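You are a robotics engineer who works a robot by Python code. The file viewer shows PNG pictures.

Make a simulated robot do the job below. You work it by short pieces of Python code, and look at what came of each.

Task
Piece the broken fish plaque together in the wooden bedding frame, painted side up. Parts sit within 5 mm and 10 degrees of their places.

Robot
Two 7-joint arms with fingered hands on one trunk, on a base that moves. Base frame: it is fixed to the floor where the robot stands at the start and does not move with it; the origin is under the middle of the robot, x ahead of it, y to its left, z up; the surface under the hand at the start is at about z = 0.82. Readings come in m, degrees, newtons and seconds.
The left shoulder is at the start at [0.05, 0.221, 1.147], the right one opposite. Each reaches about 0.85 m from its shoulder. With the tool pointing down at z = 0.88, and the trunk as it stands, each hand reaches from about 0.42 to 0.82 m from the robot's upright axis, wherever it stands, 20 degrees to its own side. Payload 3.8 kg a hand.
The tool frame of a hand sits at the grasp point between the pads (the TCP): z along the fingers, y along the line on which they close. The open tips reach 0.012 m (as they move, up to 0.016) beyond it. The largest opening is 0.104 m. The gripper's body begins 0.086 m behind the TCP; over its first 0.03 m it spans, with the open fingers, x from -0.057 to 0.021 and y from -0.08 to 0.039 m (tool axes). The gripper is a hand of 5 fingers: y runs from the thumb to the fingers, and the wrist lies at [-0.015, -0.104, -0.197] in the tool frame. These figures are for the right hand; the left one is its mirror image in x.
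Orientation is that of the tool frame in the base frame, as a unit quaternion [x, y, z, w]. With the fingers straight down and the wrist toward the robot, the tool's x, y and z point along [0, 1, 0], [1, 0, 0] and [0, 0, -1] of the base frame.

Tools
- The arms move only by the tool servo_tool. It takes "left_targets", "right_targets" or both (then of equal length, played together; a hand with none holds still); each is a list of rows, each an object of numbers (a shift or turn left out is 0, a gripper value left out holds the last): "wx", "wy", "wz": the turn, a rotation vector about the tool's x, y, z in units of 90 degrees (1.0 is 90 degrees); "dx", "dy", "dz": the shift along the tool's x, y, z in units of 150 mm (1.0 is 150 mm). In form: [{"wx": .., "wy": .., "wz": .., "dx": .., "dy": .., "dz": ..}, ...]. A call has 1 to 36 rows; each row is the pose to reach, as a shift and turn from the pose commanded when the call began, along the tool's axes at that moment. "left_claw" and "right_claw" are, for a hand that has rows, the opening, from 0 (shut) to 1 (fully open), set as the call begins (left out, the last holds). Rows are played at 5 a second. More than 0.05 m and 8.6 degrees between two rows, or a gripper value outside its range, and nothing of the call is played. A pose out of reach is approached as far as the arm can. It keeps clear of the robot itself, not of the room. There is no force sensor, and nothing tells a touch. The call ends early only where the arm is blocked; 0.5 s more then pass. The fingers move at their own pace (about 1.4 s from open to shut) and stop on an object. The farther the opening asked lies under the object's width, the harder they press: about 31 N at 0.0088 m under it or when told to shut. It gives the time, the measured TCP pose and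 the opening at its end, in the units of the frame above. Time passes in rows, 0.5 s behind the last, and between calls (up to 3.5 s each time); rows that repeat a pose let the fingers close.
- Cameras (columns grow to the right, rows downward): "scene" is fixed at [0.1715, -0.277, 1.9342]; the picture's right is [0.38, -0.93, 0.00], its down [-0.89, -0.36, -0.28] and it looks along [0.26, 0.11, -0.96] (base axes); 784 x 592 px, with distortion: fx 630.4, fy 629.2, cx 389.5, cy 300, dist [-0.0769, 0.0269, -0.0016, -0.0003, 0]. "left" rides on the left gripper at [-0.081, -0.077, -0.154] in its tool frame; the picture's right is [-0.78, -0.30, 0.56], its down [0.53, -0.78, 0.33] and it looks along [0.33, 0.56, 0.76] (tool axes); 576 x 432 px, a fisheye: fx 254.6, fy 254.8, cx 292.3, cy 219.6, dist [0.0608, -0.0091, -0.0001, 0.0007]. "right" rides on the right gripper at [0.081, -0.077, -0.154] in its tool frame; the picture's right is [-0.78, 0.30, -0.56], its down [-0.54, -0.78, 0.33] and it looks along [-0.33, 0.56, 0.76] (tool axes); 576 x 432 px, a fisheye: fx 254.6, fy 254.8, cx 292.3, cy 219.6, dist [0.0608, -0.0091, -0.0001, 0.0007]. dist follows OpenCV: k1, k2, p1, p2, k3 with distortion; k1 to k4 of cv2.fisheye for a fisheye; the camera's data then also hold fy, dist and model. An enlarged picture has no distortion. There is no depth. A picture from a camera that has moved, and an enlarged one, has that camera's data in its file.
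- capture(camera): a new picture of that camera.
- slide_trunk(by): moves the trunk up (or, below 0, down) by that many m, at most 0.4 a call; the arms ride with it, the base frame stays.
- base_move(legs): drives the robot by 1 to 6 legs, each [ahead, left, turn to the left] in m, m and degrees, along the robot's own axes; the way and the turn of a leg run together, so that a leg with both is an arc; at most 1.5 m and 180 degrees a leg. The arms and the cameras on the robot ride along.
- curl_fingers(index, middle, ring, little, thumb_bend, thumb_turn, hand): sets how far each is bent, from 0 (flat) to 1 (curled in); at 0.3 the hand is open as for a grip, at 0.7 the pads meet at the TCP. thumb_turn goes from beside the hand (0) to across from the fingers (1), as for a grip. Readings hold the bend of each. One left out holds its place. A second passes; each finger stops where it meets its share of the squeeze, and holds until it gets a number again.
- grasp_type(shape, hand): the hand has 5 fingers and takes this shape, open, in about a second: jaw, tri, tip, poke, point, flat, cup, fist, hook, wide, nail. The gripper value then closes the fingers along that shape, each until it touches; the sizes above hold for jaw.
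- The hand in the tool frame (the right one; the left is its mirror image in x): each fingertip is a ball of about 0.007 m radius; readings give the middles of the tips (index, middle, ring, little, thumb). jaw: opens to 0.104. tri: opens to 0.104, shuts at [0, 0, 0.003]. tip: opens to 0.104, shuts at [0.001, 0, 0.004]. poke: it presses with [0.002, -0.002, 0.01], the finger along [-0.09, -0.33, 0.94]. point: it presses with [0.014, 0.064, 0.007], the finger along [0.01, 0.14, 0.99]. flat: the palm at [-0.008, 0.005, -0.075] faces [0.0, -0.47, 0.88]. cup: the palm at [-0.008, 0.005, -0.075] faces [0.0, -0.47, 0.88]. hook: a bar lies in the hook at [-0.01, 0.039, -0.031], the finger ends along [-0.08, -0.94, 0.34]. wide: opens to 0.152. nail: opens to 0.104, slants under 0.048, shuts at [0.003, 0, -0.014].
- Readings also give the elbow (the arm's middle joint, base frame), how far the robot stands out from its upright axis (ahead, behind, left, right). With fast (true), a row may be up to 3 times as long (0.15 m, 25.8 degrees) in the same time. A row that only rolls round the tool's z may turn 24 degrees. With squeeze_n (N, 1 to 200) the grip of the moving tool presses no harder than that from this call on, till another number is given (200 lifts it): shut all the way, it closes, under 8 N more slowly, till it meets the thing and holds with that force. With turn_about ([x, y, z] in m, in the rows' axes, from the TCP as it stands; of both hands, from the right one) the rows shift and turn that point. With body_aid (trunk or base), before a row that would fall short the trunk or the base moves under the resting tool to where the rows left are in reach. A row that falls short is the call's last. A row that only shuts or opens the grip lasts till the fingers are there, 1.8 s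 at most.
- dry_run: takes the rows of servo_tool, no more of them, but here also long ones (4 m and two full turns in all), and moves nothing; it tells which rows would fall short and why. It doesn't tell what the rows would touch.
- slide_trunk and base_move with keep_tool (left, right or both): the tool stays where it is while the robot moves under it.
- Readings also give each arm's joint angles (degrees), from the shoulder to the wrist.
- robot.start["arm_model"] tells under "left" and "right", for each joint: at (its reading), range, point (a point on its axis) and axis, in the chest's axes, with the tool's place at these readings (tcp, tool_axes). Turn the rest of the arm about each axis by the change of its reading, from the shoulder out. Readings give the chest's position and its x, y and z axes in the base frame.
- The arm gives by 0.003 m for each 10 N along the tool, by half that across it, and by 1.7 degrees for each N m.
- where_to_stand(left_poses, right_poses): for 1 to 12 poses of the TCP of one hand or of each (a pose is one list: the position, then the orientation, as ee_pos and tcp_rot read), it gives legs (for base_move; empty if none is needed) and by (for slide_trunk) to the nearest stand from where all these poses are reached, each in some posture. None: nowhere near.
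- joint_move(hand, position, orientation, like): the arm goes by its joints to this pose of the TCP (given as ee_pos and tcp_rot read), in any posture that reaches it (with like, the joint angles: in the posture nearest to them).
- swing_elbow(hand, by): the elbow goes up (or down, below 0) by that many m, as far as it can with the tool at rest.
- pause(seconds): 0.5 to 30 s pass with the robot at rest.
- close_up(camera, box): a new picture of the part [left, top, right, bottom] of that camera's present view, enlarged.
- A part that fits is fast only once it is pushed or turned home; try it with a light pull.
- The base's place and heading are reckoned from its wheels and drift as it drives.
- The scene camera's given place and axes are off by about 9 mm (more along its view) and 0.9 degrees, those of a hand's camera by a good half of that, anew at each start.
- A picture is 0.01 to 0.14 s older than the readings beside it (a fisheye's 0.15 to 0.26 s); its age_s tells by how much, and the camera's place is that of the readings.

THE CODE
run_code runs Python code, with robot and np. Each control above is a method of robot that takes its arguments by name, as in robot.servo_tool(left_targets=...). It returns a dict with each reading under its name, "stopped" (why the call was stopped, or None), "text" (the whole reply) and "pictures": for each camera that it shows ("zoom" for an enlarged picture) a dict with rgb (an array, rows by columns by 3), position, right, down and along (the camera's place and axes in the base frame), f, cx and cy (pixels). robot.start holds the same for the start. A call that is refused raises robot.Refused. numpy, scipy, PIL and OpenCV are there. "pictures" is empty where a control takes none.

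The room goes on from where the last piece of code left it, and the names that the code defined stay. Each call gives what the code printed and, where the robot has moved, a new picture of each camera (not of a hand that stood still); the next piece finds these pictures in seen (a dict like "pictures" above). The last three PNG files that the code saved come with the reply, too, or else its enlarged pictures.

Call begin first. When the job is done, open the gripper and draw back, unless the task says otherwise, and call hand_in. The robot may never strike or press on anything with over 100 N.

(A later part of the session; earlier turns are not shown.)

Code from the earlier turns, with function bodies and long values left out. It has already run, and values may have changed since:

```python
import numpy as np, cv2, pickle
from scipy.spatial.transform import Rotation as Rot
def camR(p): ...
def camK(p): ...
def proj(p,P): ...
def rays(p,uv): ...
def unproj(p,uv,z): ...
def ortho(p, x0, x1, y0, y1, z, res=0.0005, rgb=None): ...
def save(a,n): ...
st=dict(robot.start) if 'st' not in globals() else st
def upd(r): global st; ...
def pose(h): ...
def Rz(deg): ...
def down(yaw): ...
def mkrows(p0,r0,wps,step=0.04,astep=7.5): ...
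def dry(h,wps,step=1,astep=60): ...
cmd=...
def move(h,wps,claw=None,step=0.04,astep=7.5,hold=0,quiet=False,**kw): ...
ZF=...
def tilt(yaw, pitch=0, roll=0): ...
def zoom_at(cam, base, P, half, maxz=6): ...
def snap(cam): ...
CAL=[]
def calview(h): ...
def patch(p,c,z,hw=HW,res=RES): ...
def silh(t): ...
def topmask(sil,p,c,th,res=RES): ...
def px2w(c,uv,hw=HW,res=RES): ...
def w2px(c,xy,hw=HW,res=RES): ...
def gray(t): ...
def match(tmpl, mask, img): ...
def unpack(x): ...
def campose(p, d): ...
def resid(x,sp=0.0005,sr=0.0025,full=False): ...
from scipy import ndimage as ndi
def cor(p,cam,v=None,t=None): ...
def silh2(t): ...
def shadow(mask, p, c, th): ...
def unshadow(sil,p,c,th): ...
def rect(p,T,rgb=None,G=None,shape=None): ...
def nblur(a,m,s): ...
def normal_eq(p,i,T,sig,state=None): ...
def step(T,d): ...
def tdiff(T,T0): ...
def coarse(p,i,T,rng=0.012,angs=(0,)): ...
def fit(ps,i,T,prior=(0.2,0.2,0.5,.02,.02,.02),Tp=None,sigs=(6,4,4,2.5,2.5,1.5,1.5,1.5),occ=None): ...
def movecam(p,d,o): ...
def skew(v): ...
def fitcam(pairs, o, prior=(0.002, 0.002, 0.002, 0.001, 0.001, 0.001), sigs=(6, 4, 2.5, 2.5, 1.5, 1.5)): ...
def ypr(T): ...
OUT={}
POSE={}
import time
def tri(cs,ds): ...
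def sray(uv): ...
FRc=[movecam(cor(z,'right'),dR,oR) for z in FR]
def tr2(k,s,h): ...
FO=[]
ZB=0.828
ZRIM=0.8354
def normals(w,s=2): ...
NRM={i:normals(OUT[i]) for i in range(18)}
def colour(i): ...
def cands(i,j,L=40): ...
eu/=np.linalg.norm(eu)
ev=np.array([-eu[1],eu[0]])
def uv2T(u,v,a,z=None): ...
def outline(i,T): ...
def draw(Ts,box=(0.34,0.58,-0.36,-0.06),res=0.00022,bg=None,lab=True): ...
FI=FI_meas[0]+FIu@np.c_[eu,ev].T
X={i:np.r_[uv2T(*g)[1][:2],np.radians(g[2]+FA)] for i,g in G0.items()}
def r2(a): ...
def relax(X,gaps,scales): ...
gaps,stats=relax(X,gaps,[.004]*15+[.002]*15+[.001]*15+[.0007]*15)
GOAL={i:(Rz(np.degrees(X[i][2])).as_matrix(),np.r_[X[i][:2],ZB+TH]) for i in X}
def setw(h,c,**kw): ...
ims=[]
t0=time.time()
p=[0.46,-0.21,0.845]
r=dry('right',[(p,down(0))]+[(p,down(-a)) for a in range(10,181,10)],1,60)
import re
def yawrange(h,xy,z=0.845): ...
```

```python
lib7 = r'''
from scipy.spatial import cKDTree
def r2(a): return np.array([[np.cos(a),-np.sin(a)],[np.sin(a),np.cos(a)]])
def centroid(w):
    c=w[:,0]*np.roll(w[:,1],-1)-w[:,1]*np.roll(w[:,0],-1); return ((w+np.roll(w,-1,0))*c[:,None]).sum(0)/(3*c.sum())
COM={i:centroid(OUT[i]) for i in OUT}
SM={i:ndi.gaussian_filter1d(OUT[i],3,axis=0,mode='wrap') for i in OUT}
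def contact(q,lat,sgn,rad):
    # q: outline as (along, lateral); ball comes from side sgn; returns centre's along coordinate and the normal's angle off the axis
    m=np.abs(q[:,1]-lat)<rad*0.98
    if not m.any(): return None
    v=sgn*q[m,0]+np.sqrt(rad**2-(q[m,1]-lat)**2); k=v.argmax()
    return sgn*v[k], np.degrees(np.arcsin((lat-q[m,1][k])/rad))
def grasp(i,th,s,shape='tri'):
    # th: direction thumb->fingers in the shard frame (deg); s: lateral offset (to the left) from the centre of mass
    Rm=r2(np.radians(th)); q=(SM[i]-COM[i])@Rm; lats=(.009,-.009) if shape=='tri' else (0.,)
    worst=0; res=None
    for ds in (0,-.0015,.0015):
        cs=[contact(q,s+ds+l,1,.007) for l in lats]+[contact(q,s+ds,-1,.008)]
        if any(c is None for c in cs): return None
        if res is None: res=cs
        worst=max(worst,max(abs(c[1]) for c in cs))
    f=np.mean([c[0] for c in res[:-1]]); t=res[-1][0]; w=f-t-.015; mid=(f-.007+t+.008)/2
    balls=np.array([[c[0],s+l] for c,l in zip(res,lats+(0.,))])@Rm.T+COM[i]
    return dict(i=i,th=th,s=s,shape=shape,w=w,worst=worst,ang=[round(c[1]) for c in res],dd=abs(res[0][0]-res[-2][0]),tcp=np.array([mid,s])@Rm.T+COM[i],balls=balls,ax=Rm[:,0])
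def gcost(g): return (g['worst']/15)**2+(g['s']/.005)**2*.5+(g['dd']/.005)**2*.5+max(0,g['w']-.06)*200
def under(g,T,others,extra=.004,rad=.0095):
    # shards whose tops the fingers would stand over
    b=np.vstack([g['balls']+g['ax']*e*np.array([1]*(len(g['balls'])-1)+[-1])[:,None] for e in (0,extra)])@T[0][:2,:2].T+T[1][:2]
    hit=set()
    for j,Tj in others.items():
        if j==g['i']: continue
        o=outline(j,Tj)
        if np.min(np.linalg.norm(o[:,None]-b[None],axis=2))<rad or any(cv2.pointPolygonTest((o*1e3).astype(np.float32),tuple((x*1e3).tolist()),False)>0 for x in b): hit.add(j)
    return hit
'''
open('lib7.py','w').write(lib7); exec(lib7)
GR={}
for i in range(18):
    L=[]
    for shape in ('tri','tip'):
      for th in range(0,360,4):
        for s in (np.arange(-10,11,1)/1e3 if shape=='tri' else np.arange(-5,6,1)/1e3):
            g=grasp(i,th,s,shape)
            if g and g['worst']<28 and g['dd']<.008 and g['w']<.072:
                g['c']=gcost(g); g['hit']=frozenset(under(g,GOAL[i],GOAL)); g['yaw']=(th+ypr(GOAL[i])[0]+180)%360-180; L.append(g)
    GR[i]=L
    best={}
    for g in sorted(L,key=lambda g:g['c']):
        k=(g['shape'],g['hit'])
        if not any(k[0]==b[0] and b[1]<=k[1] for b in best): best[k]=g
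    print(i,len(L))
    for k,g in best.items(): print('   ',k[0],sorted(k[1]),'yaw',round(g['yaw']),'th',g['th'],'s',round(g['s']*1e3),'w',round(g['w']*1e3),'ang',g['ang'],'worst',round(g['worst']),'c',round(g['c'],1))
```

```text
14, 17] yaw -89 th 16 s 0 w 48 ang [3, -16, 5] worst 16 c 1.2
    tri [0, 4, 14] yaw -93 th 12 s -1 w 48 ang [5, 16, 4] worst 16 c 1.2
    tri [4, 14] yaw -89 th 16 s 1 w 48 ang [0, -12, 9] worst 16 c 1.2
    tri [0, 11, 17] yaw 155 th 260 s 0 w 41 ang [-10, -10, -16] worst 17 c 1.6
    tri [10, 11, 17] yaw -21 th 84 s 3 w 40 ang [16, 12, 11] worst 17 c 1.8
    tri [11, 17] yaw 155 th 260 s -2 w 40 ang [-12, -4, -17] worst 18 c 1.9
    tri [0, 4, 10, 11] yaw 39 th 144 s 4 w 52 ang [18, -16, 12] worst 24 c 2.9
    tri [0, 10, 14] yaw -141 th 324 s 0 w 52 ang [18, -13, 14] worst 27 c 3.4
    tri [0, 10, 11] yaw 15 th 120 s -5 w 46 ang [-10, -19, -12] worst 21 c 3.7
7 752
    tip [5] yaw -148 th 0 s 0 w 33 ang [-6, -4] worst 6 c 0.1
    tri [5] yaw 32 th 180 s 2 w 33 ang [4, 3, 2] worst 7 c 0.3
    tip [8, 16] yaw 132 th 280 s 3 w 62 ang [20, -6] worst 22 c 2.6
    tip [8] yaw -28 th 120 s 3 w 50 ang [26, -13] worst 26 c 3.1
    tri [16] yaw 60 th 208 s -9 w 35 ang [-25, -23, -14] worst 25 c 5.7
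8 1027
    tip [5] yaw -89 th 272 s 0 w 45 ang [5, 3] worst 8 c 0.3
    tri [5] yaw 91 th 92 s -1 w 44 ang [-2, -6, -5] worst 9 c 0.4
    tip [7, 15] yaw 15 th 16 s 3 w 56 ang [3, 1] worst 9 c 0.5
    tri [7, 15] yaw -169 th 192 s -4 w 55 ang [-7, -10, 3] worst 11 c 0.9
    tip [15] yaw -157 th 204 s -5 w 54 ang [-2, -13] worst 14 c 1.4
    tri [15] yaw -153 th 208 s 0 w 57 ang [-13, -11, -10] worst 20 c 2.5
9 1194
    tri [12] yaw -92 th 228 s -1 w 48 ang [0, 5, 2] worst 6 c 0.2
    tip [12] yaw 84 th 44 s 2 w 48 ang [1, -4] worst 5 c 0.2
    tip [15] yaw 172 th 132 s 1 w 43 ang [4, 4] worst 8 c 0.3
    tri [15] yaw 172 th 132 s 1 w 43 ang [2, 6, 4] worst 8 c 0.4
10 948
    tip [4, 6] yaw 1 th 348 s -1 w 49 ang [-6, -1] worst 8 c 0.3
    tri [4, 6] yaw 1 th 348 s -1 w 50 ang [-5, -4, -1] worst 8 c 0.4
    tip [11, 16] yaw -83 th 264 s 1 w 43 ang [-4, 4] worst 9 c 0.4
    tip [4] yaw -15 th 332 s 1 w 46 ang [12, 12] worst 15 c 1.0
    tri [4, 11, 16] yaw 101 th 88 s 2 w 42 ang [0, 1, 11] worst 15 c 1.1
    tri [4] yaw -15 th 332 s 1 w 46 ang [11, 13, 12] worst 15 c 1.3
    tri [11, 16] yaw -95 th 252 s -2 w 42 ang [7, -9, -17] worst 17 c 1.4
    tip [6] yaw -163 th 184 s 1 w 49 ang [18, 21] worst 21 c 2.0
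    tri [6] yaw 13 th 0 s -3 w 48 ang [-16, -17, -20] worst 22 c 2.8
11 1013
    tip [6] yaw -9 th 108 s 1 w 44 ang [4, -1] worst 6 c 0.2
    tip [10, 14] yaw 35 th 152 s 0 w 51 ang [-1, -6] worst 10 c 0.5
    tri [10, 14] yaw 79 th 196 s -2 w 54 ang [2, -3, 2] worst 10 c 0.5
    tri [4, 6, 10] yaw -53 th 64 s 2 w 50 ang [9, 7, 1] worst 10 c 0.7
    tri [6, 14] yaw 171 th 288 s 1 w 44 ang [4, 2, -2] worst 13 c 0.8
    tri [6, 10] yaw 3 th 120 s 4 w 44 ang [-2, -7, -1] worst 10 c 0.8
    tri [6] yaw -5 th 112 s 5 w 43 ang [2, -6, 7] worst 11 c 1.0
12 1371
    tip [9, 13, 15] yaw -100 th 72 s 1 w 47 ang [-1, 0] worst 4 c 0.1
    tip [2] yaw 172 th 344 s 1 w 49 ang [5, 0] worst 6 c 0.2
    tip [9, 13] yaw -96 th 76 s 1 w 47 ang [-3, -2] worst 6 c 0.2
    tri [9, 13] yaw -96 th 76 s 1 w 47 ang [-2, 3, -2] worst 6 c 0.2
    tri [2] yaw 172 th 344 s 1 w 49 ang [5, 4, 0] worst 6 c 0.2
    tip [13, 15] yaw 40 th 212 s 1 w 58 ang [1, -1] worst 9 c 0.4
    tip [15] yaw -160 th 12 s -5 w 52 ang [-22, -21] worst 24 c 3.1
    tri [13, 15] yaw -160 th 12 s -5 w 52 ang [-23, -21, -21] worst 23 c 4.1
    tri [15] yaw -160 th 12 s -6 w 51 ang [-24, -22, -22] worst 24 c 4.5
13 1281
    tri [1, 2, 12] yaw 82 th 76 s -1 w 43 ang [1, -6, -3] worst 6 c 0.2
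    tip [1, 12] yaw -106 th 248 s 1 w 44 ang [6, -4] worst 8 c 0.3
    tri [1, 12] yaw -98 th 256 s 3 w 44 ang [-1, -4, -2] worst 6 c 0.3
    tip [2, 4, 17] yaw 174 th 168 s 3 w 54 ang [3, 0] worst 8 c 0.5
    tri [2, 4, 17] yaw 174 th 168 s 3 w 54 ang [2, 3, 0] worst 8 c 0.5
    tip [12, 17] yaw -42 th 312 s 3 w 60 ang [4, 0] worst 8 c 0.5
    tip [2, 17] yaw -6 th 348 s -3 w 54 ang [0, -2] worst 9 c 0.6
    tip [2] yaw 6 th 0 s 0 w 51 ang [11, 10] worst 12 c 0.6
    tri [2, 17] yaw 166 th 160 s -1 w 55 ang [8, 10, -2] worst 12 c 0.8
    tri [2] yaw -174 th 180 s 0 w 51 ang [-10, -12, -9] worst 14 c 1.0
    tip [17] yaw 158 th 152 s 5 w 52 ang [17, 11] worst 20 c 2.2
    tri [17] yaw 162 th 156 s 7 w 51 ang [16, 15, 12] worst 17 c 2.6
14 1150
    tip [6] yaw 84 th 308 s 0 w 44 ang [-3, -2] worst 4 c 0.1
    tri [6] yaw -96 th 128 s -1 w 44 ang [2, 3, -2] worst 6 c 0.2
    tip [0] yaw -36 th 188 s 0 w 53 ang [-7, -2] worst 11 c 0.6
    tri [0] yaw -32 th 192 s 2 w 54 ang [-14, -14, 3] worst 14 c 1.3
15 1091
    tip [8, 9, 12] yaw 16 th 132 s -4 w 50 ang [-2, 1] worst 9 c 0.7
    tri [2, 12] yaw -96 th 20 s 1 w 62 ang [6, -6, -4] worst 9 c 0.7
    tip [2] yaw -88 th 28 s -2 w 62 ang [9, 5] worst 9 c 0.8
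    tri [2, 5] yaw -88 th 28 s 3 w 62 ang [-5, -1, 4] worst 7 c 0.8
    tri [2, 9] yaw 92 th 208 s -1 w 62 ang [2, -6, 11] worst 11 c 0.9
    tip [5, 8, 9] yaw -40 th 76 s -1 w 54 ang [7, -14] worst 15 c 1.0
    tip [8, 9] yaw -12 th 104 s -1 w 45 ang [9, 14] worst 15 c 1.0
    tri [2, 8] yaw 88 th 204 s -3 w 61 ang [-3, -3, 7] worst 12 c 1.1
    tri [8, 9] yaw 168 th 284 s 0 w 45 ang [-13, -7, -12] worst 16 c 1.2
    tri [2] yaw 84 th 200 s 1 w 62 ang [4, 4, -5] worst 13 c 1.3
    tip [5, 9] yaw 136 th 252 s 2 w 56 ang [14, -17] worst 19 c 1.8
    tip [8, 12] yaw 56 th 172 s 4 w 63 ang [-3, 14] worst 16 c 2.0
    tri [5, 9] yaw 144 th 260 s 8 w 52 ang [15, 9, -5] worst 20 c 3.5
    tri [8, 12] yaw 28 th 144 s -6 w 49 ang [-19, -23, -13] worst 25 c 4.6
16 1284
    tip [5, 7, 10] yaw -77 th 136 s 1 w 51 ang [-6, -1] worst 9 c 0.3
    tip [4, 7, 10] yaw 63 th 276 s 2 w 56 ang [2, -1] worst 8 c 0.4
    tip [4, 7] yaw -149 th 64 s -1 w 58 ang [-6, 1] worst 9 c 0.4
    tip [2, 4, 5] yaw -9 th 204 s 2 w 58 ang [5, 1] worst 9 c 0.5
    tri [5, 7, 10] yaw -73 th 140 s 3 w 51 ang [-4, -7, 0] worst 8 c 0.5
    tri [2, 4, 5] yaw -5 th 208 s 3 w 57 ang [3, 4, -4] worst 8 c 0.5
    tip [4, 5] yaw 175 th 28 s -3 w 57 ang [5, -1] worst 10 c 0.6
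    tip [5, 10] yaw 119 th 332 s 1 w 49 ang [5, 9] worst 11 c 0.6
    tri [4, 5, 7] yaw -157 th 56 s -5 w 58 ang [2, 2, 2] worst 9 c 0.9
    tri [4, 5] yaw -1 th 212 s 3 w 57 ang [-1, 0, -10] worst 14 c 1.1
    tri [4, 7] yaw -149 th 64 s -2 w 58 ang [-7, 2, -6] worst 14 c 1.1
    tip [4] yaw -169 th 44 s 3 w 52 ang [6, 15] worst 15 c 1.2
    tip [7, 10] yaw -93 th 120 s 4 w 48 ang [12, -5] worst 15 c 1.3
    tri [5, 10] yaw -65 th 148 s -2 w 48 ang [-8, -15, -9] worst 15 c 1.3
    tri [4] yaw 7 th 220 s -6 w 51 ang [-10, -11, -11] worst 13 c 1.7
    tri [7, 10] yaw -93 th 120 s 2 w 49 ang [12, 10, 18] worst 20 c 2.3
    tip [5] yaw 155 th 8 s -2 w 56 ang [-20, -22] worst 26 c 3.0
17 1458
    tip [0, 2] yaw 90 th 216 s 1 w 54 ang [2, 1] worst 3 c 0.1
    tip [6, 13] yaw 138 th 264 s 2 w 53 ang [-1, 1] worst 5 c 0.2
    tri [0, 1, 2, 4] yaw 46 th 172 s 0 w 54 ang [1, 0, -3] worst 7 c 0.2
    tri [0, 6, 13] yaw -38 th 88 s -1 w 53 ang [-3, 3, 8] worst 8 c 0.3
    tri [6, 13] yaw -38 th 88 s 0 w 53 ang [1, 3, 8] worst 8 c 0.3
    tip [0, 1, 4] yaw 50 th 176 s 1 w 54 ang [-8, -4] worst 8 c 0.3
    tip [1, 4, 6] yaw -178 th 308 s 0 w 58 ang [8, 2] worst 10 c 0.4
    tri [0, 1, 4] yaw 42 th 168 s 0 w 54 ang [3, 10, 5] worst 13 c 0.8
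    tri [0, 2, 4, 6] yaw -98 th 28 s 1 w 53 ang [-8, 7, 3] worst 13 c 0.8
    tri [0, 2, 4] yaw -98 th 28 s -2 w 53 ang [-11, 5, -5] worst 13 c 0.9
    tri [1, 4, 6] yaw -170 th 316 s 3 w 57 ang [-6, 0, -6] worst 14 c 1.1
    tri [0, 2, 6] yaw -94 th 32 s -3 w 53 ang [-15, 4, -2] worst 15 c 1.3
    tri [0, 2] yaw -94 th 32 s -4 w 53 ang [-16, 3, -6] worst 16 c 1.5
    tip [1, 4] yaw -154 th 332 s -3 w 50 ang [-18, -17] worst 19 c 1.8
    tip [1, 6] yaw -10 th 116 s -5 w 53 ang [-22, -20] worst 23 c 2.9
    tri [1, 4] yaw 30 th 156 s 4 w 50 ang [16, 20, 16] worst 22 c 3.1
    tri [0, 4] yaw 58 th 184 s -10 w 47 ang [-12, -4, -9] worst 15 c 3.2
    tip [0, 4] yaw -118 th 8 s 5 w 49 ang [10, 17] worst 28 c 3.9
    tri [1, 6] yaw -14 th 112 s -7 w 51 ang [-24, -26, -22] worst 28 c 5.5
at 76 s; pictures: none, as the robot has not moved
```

```python
BEST={}
for i in range(18):
    b={}
    for g in sorted(GR[i],key=lambda g:g['c']):
        if g['shape']=='tri' and not any(k<=g['hit'] for k in b): b[g['hit']]=g
    BEST[i]=b
NS=1<<18; allS=np.arange(NS); cost=np.zeros((18,NS),np.float32)
for i in range(18):
    c=np.full(NS,99,np.float32)
    for k,g in BEST[i].items():
        m=sum(1<<j for j in k); c=np.minimum(c,g['c']+6*((allS&m)!=0))
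    cost[i]=c
pc=np.array([bin(s).count('1') for s in range(NS)]); F=np.full(NS,1e9,np.float32); F[0]=0; par=np.zeros(NS,int)
for n in range(18):
    S_=allS[pc==n]
    for i in range(18):
        s=S_[(S_>>i)&1==0]; v=F[s]+cost[i,s]; t=s|(1<<i); m=v<F[t]-1e-6; F[t[m]]=v[m]; par[t[m]]=i
s=NS-1; order=[]
while s: order.append(int(par[s])); s^=1<<order[-1]
order=order[::-1]; print(F[-1],order)
done=set()
for i in order:
    g=min(BEST[i].values(),key=lambda g:g['c']+6*bool(g['hit']&done)); print(i,'yaw',round(g['yaw']),'th',g['th'],'c',round(g['c'],1),'w',round(g['w']*1e3),'over',sorted(g['hit']&done),'hit',sorted(g['hit'])); done.add(i)
for i in range(7):
    print(i,[(sorted(k),round(g['yaw']),round(g['c'],1)) for k,g in BEST[i].items()])
```

```text
25.346167 [7, 5, 16, 8, 15, 11, 0, 14, 4, 10, 3, 1, 17, 13, 9, 12, 6, 2]
7 yaw 32 th 180 c 0.3 w 33 over [] hit [5]
5 yaw 102 th 272 c 0.7 w 43 over [] hit [4, 8, 15, 16]
16 yaw 7 th 220 c 1.7 w 51 over [] hit [4]
8 yaw -153 th 208 c 2.5 w 57 over [] hit [15]
15 yaw -96 th 20 c 0.7 w 62 over [] hit [2, 12]
11 yaw 79 th 196 c 0.5 w 54 over [] hit [10, 14]
0 yaw -165 th 172 c 0.4 w 51 over [] hit [3, 6, 14]
14 yaw -96 th 128 c 0.2 w 44 over [] hit [6]
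4 yaw 142 th 320 c 0.4 w 51 over [] hit [2, 10]
10 yaw 13 th 0 c 2.8 w 48 over [] hit [6]
3 yaw -98 th 0 c 0.2 w 46 over [] hit [1]
1 yaw 179 th 40 c 0.3 w 47 over [] hit [17]
17 yaw -38 th 88 c 0.3 w 53 over [] hit [6, 13]
13 yaw -174 th 180 c 1.0 w 51 over [] hit [2]
9 yaw -92 th 228 c 0.2 w 48 over [] hit [12]
12 yaw 172 th 344 c 0.2 w 49 over [] hit [2]
6 yaw -81 th 24 c 0.7 w 49 over [4, 11, 14, 17] hit [4, 11, 14, 17]
2 yaw 90 th 136 c 0.3 w 59 over [4, 12, 15, 17] hit [4, 12, 15, 17]
0 [([3, 6, 14], -165, np.float64(0.4)), ([1, 3, 14], -29, np.float64(0.4)), ([3, 14, 17], -97, np.float64(1.0)), ([1, 14], -33, np.float64(1.1)), ([6, 17], 79, np.float64(1.1)), ([1, 17], 83, np.float64(1.1)), ([17], 83, np.float64(1.1)), ([3, 6], -157, np.float64(1.4)), ([3, 14], -9, np.float64(3.3))]
1 [([17], 179, np.float64(0.3)), ([3, 13], 79, np.float64(0.4)), ([0], 159, np.float64(3.9))]
2 [([4, 12, 15, 17], 90, np.float64(0.3)), ([5, 15, 17], 86, np.float64(0.4)), ([4, 5, 13], 30, np.float64(0.6)), ([12, 15, 17], 86, np.float64(0.6)), ([5, 12, 13, 15], 26, np.float64(0.7)), ([4, 12], -34, np.float64(0.7)), ([5, 13, 15], 34, np.float64(0.7)), ([5, 12, 13], -154, np.float64(0.9)), ([5, 13, 17], -146, np.float64(2.4)), ([4, 13, 15, 17], -102, np.float64(3.2))]
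3 [([1], -98, np.float64(0.2)), ([0], 6, np.float64(0.7))]
4 [([2, 10], 142, np.float64(0.4)), ([16, 17], -138, np.float64(0.7)), ([5, 6, 10, 17], -86, np.float64(3.6)), ([2, 5, 6, 16], 94, np.float64(3.7)), ([5, 17], -118, np.float64(4.2)), ([2, 5, 6], 118, np.float64(5.5)), ([2, 6], 118, np.float64(6.4))]
5 [([2, 7, 16], 18, np.float64(0.2)), ([2, 4, 7], -154, np.float64(0.2)), ([2, 7], 22, np.float64(0.2)), ([4, 8, 15, 16], 102, np.float64(0.7)), ([4, 8, 16], -62, np.float64(1.0)), ([8, 15, 16], 114, np.float64(1.0)), ([8, 16], 114, np.float64(1.5)), ([4, 15, 16], -38, np.float64(3.2)), ([15, 16], -34, np.float64(3.4)), ([4, 8, 15], 90, np.float64(3.9))]
6 [([4, 11, 14, 17], -81, np.float64(0.7)), ([11, 14, 17], 135, np.float64(0.8)), ([0, 10, 14, 17], -145, np.float64(0.9)), ([4, 11, 14], -89, np.float64(0.9)), ([0, 10, 11, 17], -1, np.float64(1.0)), ([0, 4, 14, 17], -89, np.float64(1.1)), ([4, 14, 17], -89, np.float64(1.2)), ([0, 4, 14], -93, np.float64(1.2)), ([4, 14], -89, np.float64(1.2)), ([0, 11, 17], 155, np.float64(1.6)), ([10, 11, 17], -21, np.float64(1.8)), ([11, 17], 155, np.float64(1.9)), ([0, 4, 10, 11], 39, np.float64(2.9)), ([0, 10, 14], -141, np.float64(3.4)), ([0, 10, 11], 15, np.float64(3.7))]
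at 76 s; pictures: none, as the robot has not moved
```

```python
lib8 = r'''
def toolT(h,p=None):
    pm,rm=pose(h); return rm.as_matrix(),pm
def circ(im,p,X,r,col):
    c=np.asarray(p['position']); d=X-c; L=np.linalg.norm(d); d/=L; a=np.cross(d,[.3,.2,1]); a/=np.linalg.norm(a); b=np.cross(d,a); t=np.linspace(0,2*np.pi,60)
    uv=proj(p,X+r*(np.outer(np.cos(t),a)+np.outer(np.sin(t),b))); cv2.polylines(im,[np.round(uv*16).astype(np.int32)],True,col,1,cv2.LINE_AA,4)
def poly(im,p,X,col,closed=True):
    cv2.polylines(im,[np.round(np.clip(proj(p,X),-2e4,2e4)*16).astype(np.int32)],closed,col,1,cv2.LINE_AA,4)
def out3(i,T,dz=0): return np.c_[OUT[i],np.full(len(OUT[i]),dz)]@T[0].T+T[1]
def setw(h,c,**kw): return move(h,cmd[h],claw=c,quiet=True,**kw)
def wait(s=0.5): return upd(robot.pause(seconds=s))
def zpt(cam,base,P,half):
    # enlarged picture around P; half: half-size in m at that distance; returns the corrected picture
    b=cor(base,cam); P=np.asarray(P,float); c=proj(b,P)[0]; W,H=(784,592) if cam=='scene' else (576,432)
    hw=half/np.linalg.norm(P-b['position'])*b['f']
    hx,hy=(max(hw*784/592,65),max(hw,49)) if cam=='scene' else (max(hw,36),)*2
    box=[max(0,c[0]-hx),max(0,c[1]-hy),min(W,c[0]+hx),min(H,c[1]+hy)]
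    return cor(robot.close_up(camera=cam,box=[int(round(v)) for v in box])['pictures']['zoom'],cam)
'''
open('lib8.py','w').write(lib8); exec(lib8)
move('right',([0.47,-0.17,0.88],down(0)),claw=0.5)
move('left',([0.45,0.06,0.93],tilt(-65,10,0)))
wait(1)
bl=snap('left'); br=snap('right'); Rt,pt=toolT('right')
tips=np.array(st['right_fingertips']); print(tips)
tw=tips@Rt.T+pt
zl=zpt('left',bl,pt,0.055); zr=zpt('right',br,pt,0.055)
pl=[(zpt('left',bl,POSE[i][1],0.04),i,POSE[i]) for i in (3,4,9,6,13,15,10)]
pr=[(zpt('right',br,POSE[i][1],0.04),i,POSE[i]) for i in (3,4,2,1,6)]
dl,inf=fitcam(pl,pose('left')[0]); print(np.degrees(dl[:3]),dl[3:]*1e3,[(i,f['cc']) for i,f in inf])
dr,inf=fitcam(pr,pt); print(np.degrees(dr[:3]),dr[3:]*1e3,[(i,f['cc']) for i,f in inf])
zl2=movecam(zl,dl,pose('left')[0]); zr2=movecam(zr,dr,pt)
tw2=Rot.from_rotvec(dr[:3]).apply(tw-pt)+pt+dr[3:]
ims=[]
for z in (zl2,zr2):
    z=dict(z); z['rgb']=cv2.resize(z['rgb'],None,fx=1.5,fy=1.5,interpolation=cv2.INTER_CUBIC); z['f']*=1.5; z['cx']=z['cx']*1.5+.25; z['cy']=z['cy']*1.5+.25
    im=z['rgb'].copy()
    for k,rad in ((0,.007),(1,.007),(4,.008)): circ(im,z,tw2[k],rad,(0,255,0))
    ims.append(im)
save(np.hstack(ims),'a.png')
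```

```text
right at [ 0.4697 -0.1689  0.8808] err mm [-0.3  1.1  0.8] deg [ 0.08 -0.08 -0.  ] w 0.0539 t 78.7
left at [0.4525 0.0612 0.9301] err mm [2.5 1.2 0.1] deg [ 0.06 -0.23  0.08] w 0.1024 t 81.2
[[ 0.0093  0.0327  0.0035]
 [-0.009   0.0332  0.0041]
 [-0.0247 -0.0074 -0.0548]
 [-0.0366 -0.0082 -0.0621]
 [ 0.0001 -0.0339  0.0027]]
[-0.1263 -0.039   0.1069] [-1.701   1.2    -0.1163] [(3, 0.081), (4, 0.998), (9, 0.999), (6, 0.983), (13, 0.998), (15, 0.996), (10, 0.195)]
[0.0074 0.0891 0.0553] [-0.2961  1.7085  0.8684] [(3, 1.0), (4, 0.033), (2, 1.0), (1, 0.991), (6, 0.987)]
at 82 s; pictures: scene, right, left, a.png
```

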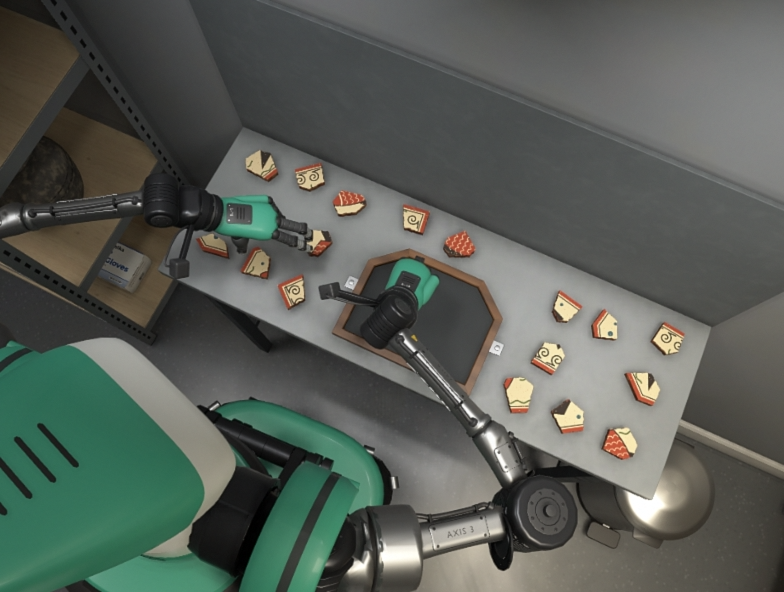

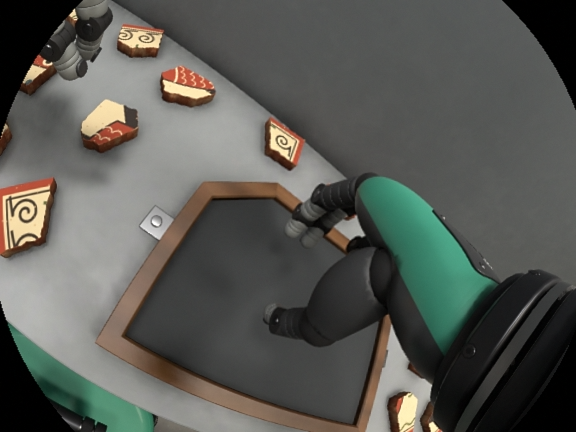

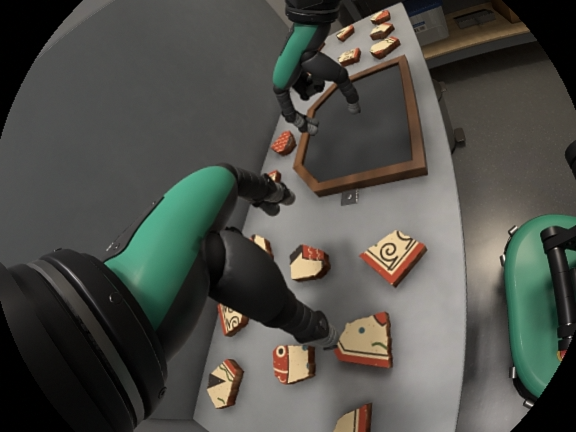

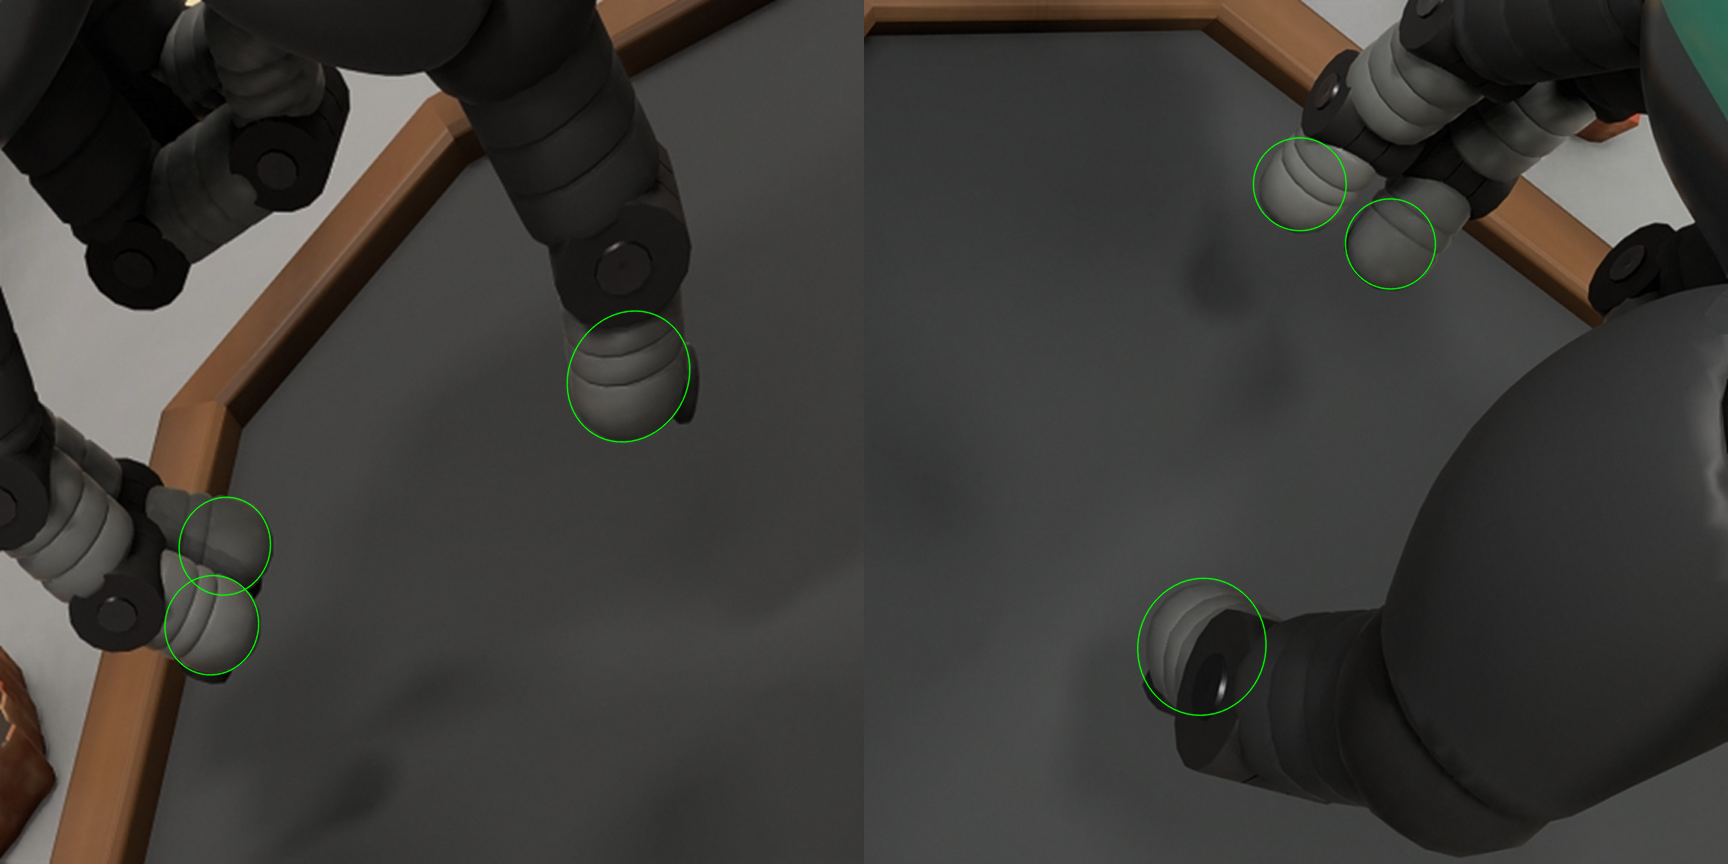

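```python
lib9 = r'''
def frame_pts(p,FM):
    c=np.asarray(p['position']); out=[]
    for ring,Q in (('o',FM['o']),('i',FM['i'])):
        for k in range(6):
            a,b=Q[k],Q[(k+1)%6]; L=np.linalg.norm(b-a); t=(b-a)/L; n=np.array([-t[1],t[0]])
            if n@(a-Q.mean(0))<0: n=-n
            if ring=='i': n=-n      # n points away from the wood
            for s in np.arange(.004,L-.003,.002):
                x=a+t*s; sl=((c[:2]-x)@n)/(c[2]-ZRIM)
                if ring=='o':
                    if sl>-0.0: continue
                    z=FM['zt']; kind=0
                else:
                    if sl>0.05: z=FM['zb']; kind=1
                    elif -0.7<sl<-0.0: z=FM['zv']; kind=2
                    else: continue
                out.append([x[0],x[1],z,n[0],n[1],k+(6 if ring=='i' else 0),kind])
    return np.array(out)
def hidden(p,X,Ts):
    c=np.asarray(p['position']); h=np.zeros(len(X),bool)
    for i,T in Ts.items():
        if np.min(np.linalg.norm(X[:,:2]-T[1][:2],axis=1))>.09: continue
        o=SM[i][::4]; tr=cKDTree(o); no=NRM[i][::4]
        for dz in (0,-.007,-.015):
            f=(T[1][2]+dz-c[2])/(X[:,2]-c[2]); q=(c+(X-c)*f[:,None]-T[1])@T[0]
            d,k=tr.query(q[:,:2]); h|=(d<.004)|(((q[:,:2]-o[k])*no[k]).sum(1)<0)
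    return h
def edge_meas(p,FM,rng=.003,Ts=None):
    E=frame_pts(p,FM); X=E[:,:3]; n=np.c_[E[:,3:5],np.zeros(len(E))]
    uv=proj(p,X); H,W=p['rgb'].shape[:2]; ok=(uv[:,0]>5)&(uv[:,0]<W-5)&(uv[:,1]>5)&(uv[:,1]<H-5)&((X-p['position'])@p['along']>0.03)
    if Ts: ok&=~hidden(p,X,Ts)
    E,X,n=E[ok],X[ok],n[ok]
    if len(E)==0: return E,np.zeros(0)
    s=np.arange(-rng-.0012,rng+.00121,.0001); t=np.c_[-n[:,1],n[:,0],n[:,2]]; pr=0
    for dt in (-.0006,0,.0006):
        q=proj(p,(X[:,None]+t[:,None]*dt+n[:,None]*s[None,:,None]).reshape(-1,3)).astype(np.float32).reshape(len(X),len(s),2)
        pr=pr+cv2.remap(p['rgb'].astype(np.float32),q[...,0],q[...,1],cv2.INTER_LINEAR,borderValue=(np.nan,)*3)/3
    br=(pr[...,0]-pr[...,2])/(pr.sum(-1)/3+8); e=np.full(len(X),np.nan)
    for k in range(len(X)):
        b=br[k]
        if not np.isfinite(b).all() or b[-8:].mean()>.12: continue
        j=np.nonzero(b>.22)[0]
        if len(j)==0 or j[-1]<12 or j[-1]>len(s)-12: continue
        j=j[-1]
        if b[max(0,j-25):j-5].min()<.22: continue
        w_=pr[k,j-7:j-3].mean(0); o_=pr[k,j+5:j+9].mean(0); dv=o_-w_
        if np.linalg.norm(dv)<15: continue
        f=np.clip((pr[k,j-4:j+6]-w_)@dv/(dv@dv),0,1); e[k]=s[j-4]-.00005+(1-f).sum()*.0001
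    m=np.isfinite(e); return E[m],e[m]
def edge_eq(p,FM,o,rng,Ts=None):
    E,e=edge_meas(p,FM,rng,Ts)
    if len(e)<5: return np.zeros((0,6)),np.zeros(0),np.zeros((0,7))
    X=E[:,:3]; ray=X-p['position']; g=np.c_[E[:,3:5],-(E[:,3:5]*ray[:,:2]).sum(1)/ray[:,2]]
    return np.c_[np.cross(X-o,g),g],e,E      # e + J d = 0 for a camera move d
def fitcam2(pairs,epics,o,Ts=None,prior=(.002,.002,.002,.0012,.0012,.0012),sigs=(6,4,2.5,1.5,1.5),d0=None):
    d=np.zeros(6) if d0 is None else d0.copy(); L=np.diag(1/np.array(prior)**2)
    for it,sg in enumerate(sigs):
        H=L.copy(); g=L@d; infos=[]; ne=0; ee=[]
        for p,i,T in pairs:
            h,gg,inf=normal_eq(movecam(p,d,o),i,T,sg); good=inf['cc']>(.6 if sg>3 else .9); infos.append((i,inf['cc'],good))
            if not good: continue
            A=-np.eye(6); A[3:,:3]=skew(T[1]-o); H+=A.T@h@A*.3; g+=A.T@gg*.3
        for p in epics:
            J,e,E=edge_eq(movecam(p,d,o),FM,o,.003 if it<2 else .0012,Ts); sc=(.002,.001,.0004,.00025,.00025)[min(it,4)]
            w=1/(1+(e/sc)**2)**2/.0004**2; H+=(J.T*w)@J; g+=(J.T*w)@e; ee+=list(e)
        d=d-np.linalg.solve(H,g)
    ee=np.array(ee)
    return d,dict(pcs=[(i,c) for i,c,gd in infos],ne=int((abs(ee)<.0004).sum()),nall=len(ee),mad=round(float(np.median(abs(ee))*1e3),2) if len(ee) else None,sd=np.sqrt(np.diag(np.linalg.inv(H)))*1e3)
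'''
open('lib9.py','w').write(lib9); exec(lib9)
FM=dict(o=np.array(FO)[:,:2].copy(),i=FI.copy(),zt=ZRIM,zb=ZB,zv=.8333)
FCw=np.c_[(FM['o']+FM['i'])/2,np.full(6,.833)]
EV=[cor(z,'scene') for z in ZF]+FRc
EV+=[movecam(zpt('right',br,c,0.05),dr,pt) for c in FCw[[0,1,2,5]]]+[movecam(zpt('left',bl,c,0.06),dl,pose('left')[0]) for c in FCw]
for it in range(3):
    rows=[];rhs=[];kinds=[];vid=[]
    for v,p in enumerate(EV):
        E,e=edge_meas(p,FM,.002)
        for x,ek in zip(E,e):
            k=int(x[5]); ring='o' if k<6 else 'i'; kk=k%6; Q=FM[ring]; a,b=Q[kk],Q[(kk+1)%6]; f=(x[:2]-a)@(b-a)/((b-a)@(b-a)); r=np.zeros(27); o_=0 if k<6 else 12
            r[o_+2*kk:o_+2*kk+2]=x[3:5]*(1-f); r[o_+2*((kk+1)%6):o_+2*((kk+1)%6)+2]=x[3:5]*f; ray=x[:3]-p['position']; r[24+int(x[6])]=-(x[3:5]@ray[:2])/ray[2]
            rows.append(r); rhs.append(ek); kinds.append(int(x[6])); vid.append(v)
    A=np.array(rows); b=np.array(rhs); w=np.ones(len(b))
    for _ in range(8):
        dx=np.linalg.solve((A.T*w)@A+np.eye(27)*.01,(A.T*w)@b); r=b-A@dx; w=1/(1+(r/.0002)**2)
    FM['o']+=dx[:12].reshape(6,2); FM['i']+=dx[12:24].reshape(6,2); FM['zt']+=dx[24]; FM['zb']+=dx[25]; FM['zv']+=dx[26]
    print(len(b),np.median(abs(r))*1e3,dx*1e3)
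print(FM); print([(v,int((np.array(vid)==v).sum()),round(np.median(abs(r[np.array(vid)==v]))*1e3,2)) for v in set(vid)])
print((FM['i']-FM['i'][0])@np.c_[eu,ev]*1e3); print((FM['i']-FI)*1e3)
```

```text
2680 0.05441576318045586 [-0.2663  0.5142  0.3354  0.3187  0.4411  0.326   0.3193 -0.0414  0.5395 -0.2647 -0.3168 -0.0893 -0.2295 -0.0062 -0.3423  0.0377 -0.0433  0.4788 -0.0614
  0.3878 -0.1812  0.9828 -0.3182  0.8971 -0.1182 -0.5985  1.4378]
2693 0.05393852074503997 [-0.0001  0.0002 -0.0021  0.0011  0.0016  0.0003 -0.0002 -0.0087 -0.0057 -0.     -0.0015 -0.0023  0.0088 -0.0054 -0.0061 -0.0019 -0.0009 -0.0049 -0.0022
  0.0038  0.0898  0.0881  0.0136  0.0081 -0.0014  0.0013 -0.0563]
2694 0.054023784915732675 [-0.0001  0.0002 -0.0002 -0.      0.0003  0.0004  0.0005  0.0023  0.0026  0.0006 -0.0002 -0.0003  0.0006 -0.001  -0.0007  0.0005 -0.0004 -0.0007 -0.0004
 -0.0005 -0.0044  0.003  -0.0017  0.0059 -0.0003  0.0007  0.0028]
{'o': array([[ 0.3647, -0.0712],
       [ 0.52  , -0.0802],
       [ 0.5693, -0.1432],
       [ 0.5606, -0.2954],
       [ 0.5044, -0.3525],
       [ 0.3489, -0.3435]]), 'i': array([[ 0.3793, -0.0879],
       [ 0.5119, -0.0954],
       [ 0.5533, -0.1482],
       [ 0.5452, -0.2885],
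       [ 0.4984, -0.336 ],
       [ 0.3654, -0.3286]]), 'zt': np.float64(0.8352801033879773), 'zb': np.float64(0.8274034538615745), 'zv': np.float64(0.8346842966216435)}
[(0, 282, np.float64(0.02)), (1, 254, np.float64(0.05)), (2, 189, np.float64(0.06)), (3, 158, np.float64(0.08)), (4, 160, np.float64(0.05)), (5, 129, np.float64(0.02)), (6, 138, np.float64(0.02)), (7, 115, np.float64(0.07)), (8, 92, np.float64(0.23)), (9, 96, np.float64(0.12)), (10, 140, np.float64(0.16)), (11, 110, np.float64(0.05)), (12, 79, np.float64(0.05)), (13, 115, np.float64(0.15)), (14, 55, np.float64(0.04)), (15, 84, np.float64(0.04)), (16, 113, np.float64(0.11)), (17, 110, np.float64(0.02)), (18, 140, np.float64(0.09)), (19, 135, np.float64(0.1))]
[[  0.       0.    ]
 [ -0.0416 132.8685]
 [ 50.305  177.1475]
 [190.7881 177.1328]
 [240.9081 133.0622]
 [241.0827  -0.1387]]
[[-0.2201 -0.0126]
 [-0.349   0.0364]
 [-0.0446  0.4732]
 [-0.064   0.3911]
 [-0.0958  1.074 ]
 [-0.3062  0.9111]]
at 82 s; pictures: 384_zoom.png, 385_zoom.png, 386_zoom.png
```

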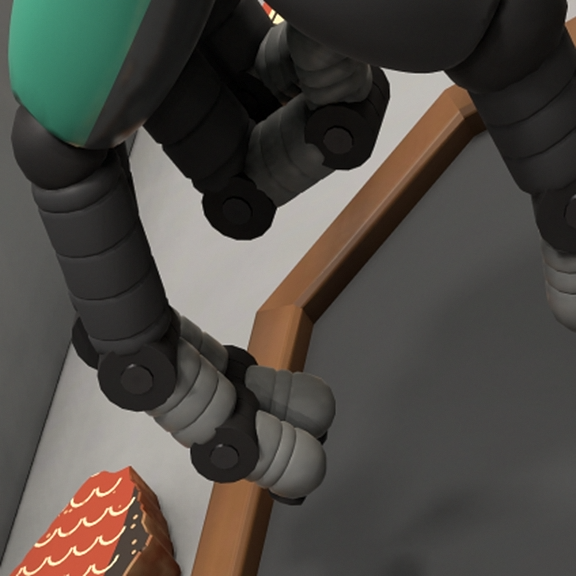

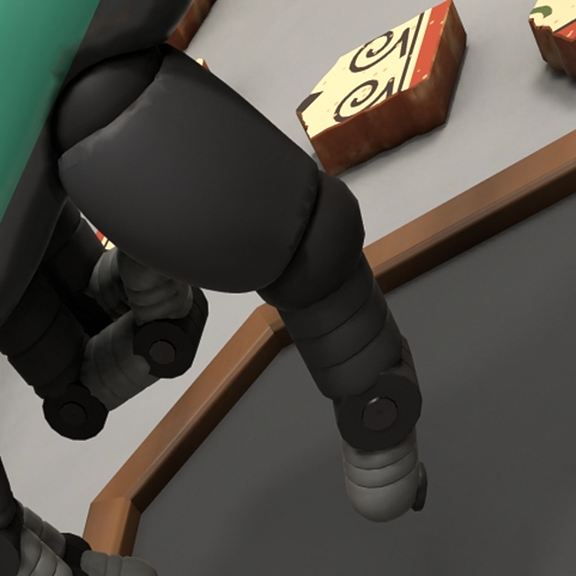

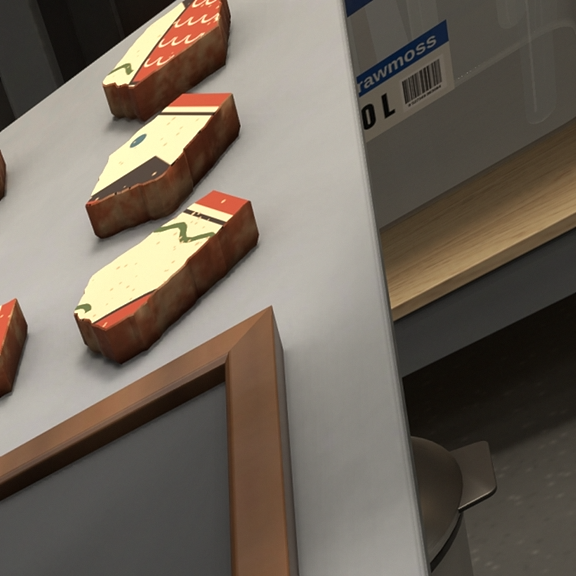

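```python
FI=FM['i'].copy(); ZB=0.8274; TH=0.015
fp=[];fn=[]
for k in range(6):
    a,b=FI[k],FI[(k+1)%6]; n=int(np.linalg.norm(b-a)/0.0005); t=(b-a)/np.linalg.norm(b-a); nn=np.array([-t[1],t[0]])
    if nn@(FI.mean(0)-a)<0: nn=-nn
    fp.append(a+(b-a)*((np.arange(n)+.5)/n)[:,None]); fn.append(np.tile(nn,(n,1)))
fp=np.vstack(fp); fn=np.vstack(fn)
gaps,stats=relax(X,gaps,[.001]*25+[.0007]*20); print(gaps*1e3)
print([((i,j),round(d.mean()*1e3,2)) for (i,j),(n,d) in sorted(stats.items()) if i<j and n>8])
GOAL={i:(Rz(np.degrees(X[i][2])).as_matrix(),np.r_[X[i][:2],ZB+TH]) for i in X}
MOUNT={}
for h in ('left','right'):
    ds=[d for d in CAL if d['h']==h]
    MOUNT[h]=(Rot.from_matrix([d['pose'][1].as_matrix().T@camR(d['base']).T for d in ds]).mean().as_matrix(),np.mean([d['pose'][1].inv().apply(d['base']['position']-d['pose'][0]) for d in ds],0))
print(MOUNT)
lib10=r'''
def mul(A,B): return A[0]@B[0],A[0]@B[1]+A[1]
def inv(A): return A[0].T,-A[0].T@A[1]
def tool_of(b,h): return mul((camR(b).T,np.asarray(b['position'],float)),inv(MOUNT[h]))
def moved(T,d,o):
    Q=Rot.from_rotvec(d[:3]).as_matrix(); return Q@T[0],o+Q@(T[1]-o)+d[3:]
def inview(b,h,P,maxang=56):
    c=cor(b,h); v=P-c['position']; uv=proj(c,P)[0]
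    if np.degrees(np.arccos(v@c['along']/np.linalg.norm(v)))>maxang or not(25<uv[0]<551 and 25<uv[1]<407): return False
    u=uv[0] if h=='right' else 584.6-uv[0]
    return cv2.pointPolygonTest(np.float32([[295,215],[330,175],[380,165],[576,260],[576,432],[420,432],[395,360],[300,355],[290,300],[325,255]]),(float(u),float(uv[1])),False)<0
def locate(h,b,skip=(),npc=4,edges=True):
    Tm=tool_of(b,h); o=Tm[1]; c=cor(b,h)
    ids=sorted([i for i in POSE if i not in skip and inview(b,h,POSE[i][1]) and np.linalg.norm(POSE[i][1]-o)<.33],key=lambda i:np.linalg.norm(POSE[i][1]-o))[:npc]
    pairs=[(zpt(h,b,POSE[i][1],.045),i,POSE[i]) for i in ids]; ep=[]
    if edges:
        ep=[zpt(h,b,P,.05) for P in FCM if inview(b,h,P) and np.linalg.norm(P-o)<.25]
    d,inf=fitcam2(pairs,ep,o,Ts={i:POSE[i] for i in POSE if i not in skip})
    return d,o,inf
def mm(v): return np.round(np.asarray(v)*1e3,2)
def dg(v): return np.round(np.degrees(v),2)
'''
open('lib10.py','w').write(lib10); exec(lib10)
_r=(FM['o']+FM['i'])/2
FCM=[np.r_[p_,.833] for p_ in list(_r)+[(_r[0]+_r[1])/2,(_r[2]+_r[3])/2,(_r[4]+_r[5])/2,(_r[5]*2+_r[0])/3,(_r[5]+_r[0]*2)/3]]
move('left',([0.42,0.2,1.05],down(0)))
def probe(h='right'):
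    wait(0.5); b=snap(h); d,o,inf=locate(h,b); Tm=tool_of(b,h); Tt=moved(Tm,d,o)
    print('cmd',mm(cmd[h][0]),'meas',mm(Tm[1]),'true',mm(Tt[1]),'true-cmd',mm(Tt[1]-cmd[h][0]),dg(Rot.from_matrix(Tt[0]@cmd[h][1].as_matrix().T).as_rotvec()),inf['ne'],inf['mad'],len(inf['pcs']))
t0=time.time(); probe(); print(time.time()-t0)
for dv in [(0.5,0,0),(0.5,0,0),(1,0,0),(-0.5,0,0),(-1,0,0),(0,.5,0),(0,.5,0),(0,1,0),(0,-1,0),(0,0,-1),(0,0,-1),(0,0,1)]:
    move('right',(cmd['right'][0]+np.array(dv)/1e3,cmd['right'][1]),quiet=True); probe()
```

```text
[0.7328 1.7347]
[((0, 1), np.float64(0.56)), ((0, 3), np.float64(0.79)), ((0, 6), np.float64(1.14)), ((0, 14), np.float64(0.58)), ((0, 17), np.float64(0.62)), ((0, 18), np.float64(1.77)), ((1, 3), np.float64(0.73)), ((1, 13), np.float64(0.7)), ((1, 17), np.float64(0.7)), ((1, 18), np.float64(1.63)), ((2, 4), np.float64(0.89)), ((2, 5), np.float64(0.79)), ((2, 12), np.float64(0.98)), ((2, 13), np.float64(0.71)), ((2, 15), np.float64(0.71)), ((2, 17), np.float64(0.54)), ((3, 18), np.float64(1.79)), ((4, 5), np.float64(0.7)), ((4, 6), np.float64(1.18)), ((4, 10), np.float64(0.82)), ((4, 16), np.float64(0.81)), ((4, 17), np.float64(0.67)), ((5, 7), np.float64(0.78)), ((5, 8), np.float64(0.63)), ((5, 15), np.float64(0.57)), ((5, 16), np.float64(0.55)), ((6, 10), np.float64(1.09)), ((6, 11), np.float64(1.07)), ((6, 14), np.float64(0.96)), ((6, 17), np.float64(0.8)), ((7, 8), np.float64(0.67)), ((7, 16), np.float64(0.8)), ((7, 18), np.float64(1.87)), ((8, 15), np.float64(0.65)), ((8, 18), np.float64(1.63)), ((9, 12), np.float64(0.95)), ((9, 15), np.float64(0.68)), ((9, 18), np.float64(1.86)), ((10, 11), np.float64(0.51)), ((10, 16), np.float64(0.62)), ((10, 18), np.float64(1.81)), ((11, 14), np.float64(0.53)), ((11, 18), np.float64(1.78)),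 ((12, 13), np.float64(0.74)), ((12, 15), np.float64(0.3)), ((12, 18), np.float64(1.82)), ((13, 17), np.float64(0.97)), ((13, 18), np.float64(1.85)), ((14, 18), np.float64(1.73)), ((15, 18), np.float64(1.59)), ((16, 18), np.float64(1.79))]
{'left': (array([[-0.7765,  0.5344,  0.3339],
       [-0.2958, -0.7771,  0.5556],
       [ 0.5564,  0.3326,  0.7615]]), array([-0.081 , -0.0783, -0.1539])), 'right': (array([[-0.776 , -0.5345, -0.3349],
       [ 0.2957, -0.7773,  0.5553],
       [-0.5571,  0.3319,  0.7612]]), array([ 0.0827, -0.0766, -0.1539]))}
left at [0.4191 0.2021 1.0511] err mm [-0.9  2.1  1.1] deg [-0.08 -0.41  0.16] w 0.1024 t 84.5
cmd [ 470. -170.  880.] meas [ 470.53 -171.49  879.54] true [ 470.16 -169.79  880.45] true-cmd [0.16 0.21 0.45] [ 0.11 -0.09  0.08] 679 0.06 4
22.013409852981567
cmd [ 470.5 -170.   880. ] meas [ 470.55 -171.49  879.55] true [ 470.07 -169.72  880.54] true-cmd [-0.43  0.28  0.54] [ 0.12 -0.1   0.08] 683 0.06 4
cmd [ 471. -170.  880.] meas [ 471.45 -169.69  880.76] true [ 471.29 -169.46  880.18] true-cmd [0.29 0.54 0.18] [ 0.12 -0.08  0.07] 670 0.05 4
cmd [ 472. -170.  880.] meas [ 471.53 -169.69  880.48] true [ 471.58 -169.4   879.74] true-cmd [-0.42  0.6  -0.26] [ 0.13 -0.09  0.08] 674 0.06 4
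cmd [ 471.5 -170.   880. ] meas [ 471.43 -169.68  880.58] true [ 471.65 -169.36  879.62] true-cmd [ 0.15  0.64 -0.38] [ 0.13 -0.08  0.09] 663 0.06 4
cmd [ 470.5 -170.   880. ] meas [ 471.89 -170.04  878.69] true [ 471.27 -170.51  879.22] true-cmd [ 0.77 -0.51 -0.78] [ 0.14 -0.09  0.09] 570 0.06 4
cmd [ 470.5 -169.5  880. ] meas [ 470.19 -169.76  880.  ] true [ 471.12 -169.77  879.96] true-cmd [ 0.62 -0.27 -0.04] [ 0.11 -0.08  0.08] 679 0.08 4
cmd [ 470.5 -169.   880. ] meas [ 470.19 -169.66  879.99] true [ 471.11 -169.68  879.89] true-cmd [ 0.61 -0.68 -0.11] [ 0.12 -0.07  0.09] 676 0.08 4
cmd [ 470.5 -168.   880. ] meas [ 470.93 -169.69  878.93] true [ 470.87 -168.46  879.45] true-cmd [ 0.37 -0.46 -0.55] [ 0.12 -0.06  0.08] 674 0.07 4
cmd [ 470.5 -169.   880. ] meas [ 470.11 -170.25  881.31] true [ 471.45 -169.32  880.18] true-cmd [ 0.95 -0.32  0.18] [ 0.13 -0.08  0.08] 665 0.06 4
cmd [ 470.5 -169.   879. ] meas [ 470.95 -170.03  879.22] true [ 471.62 -169.34  878.77] true-cmd [ 1.12 -0.34 -0.23] [ 0.14 -0.07  0.09] 661 0.07 4
cmd [ 470.5 -169.   878. ] meas [ 472.08 -169.31  877.81] true [ 471.04 -169.56  877.51] true-cmd [ 0.54 -0.56 -0.49] [ 0.13 -0.07  0.09] 671 0.08 4
cmd [ 470.5 -169.   879. ] meas [ 471.87 -168.71  879.76] true [ 471.05 -168.6   878.99] true-cmd [ 0.55  0.4  -0.01] [ 0.13 -0.1   0.09] 671 0.06 4
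at 96 s; pictures: scene, left, 553_zoom.png, 554_zoom.png, 555_zoom.png
```

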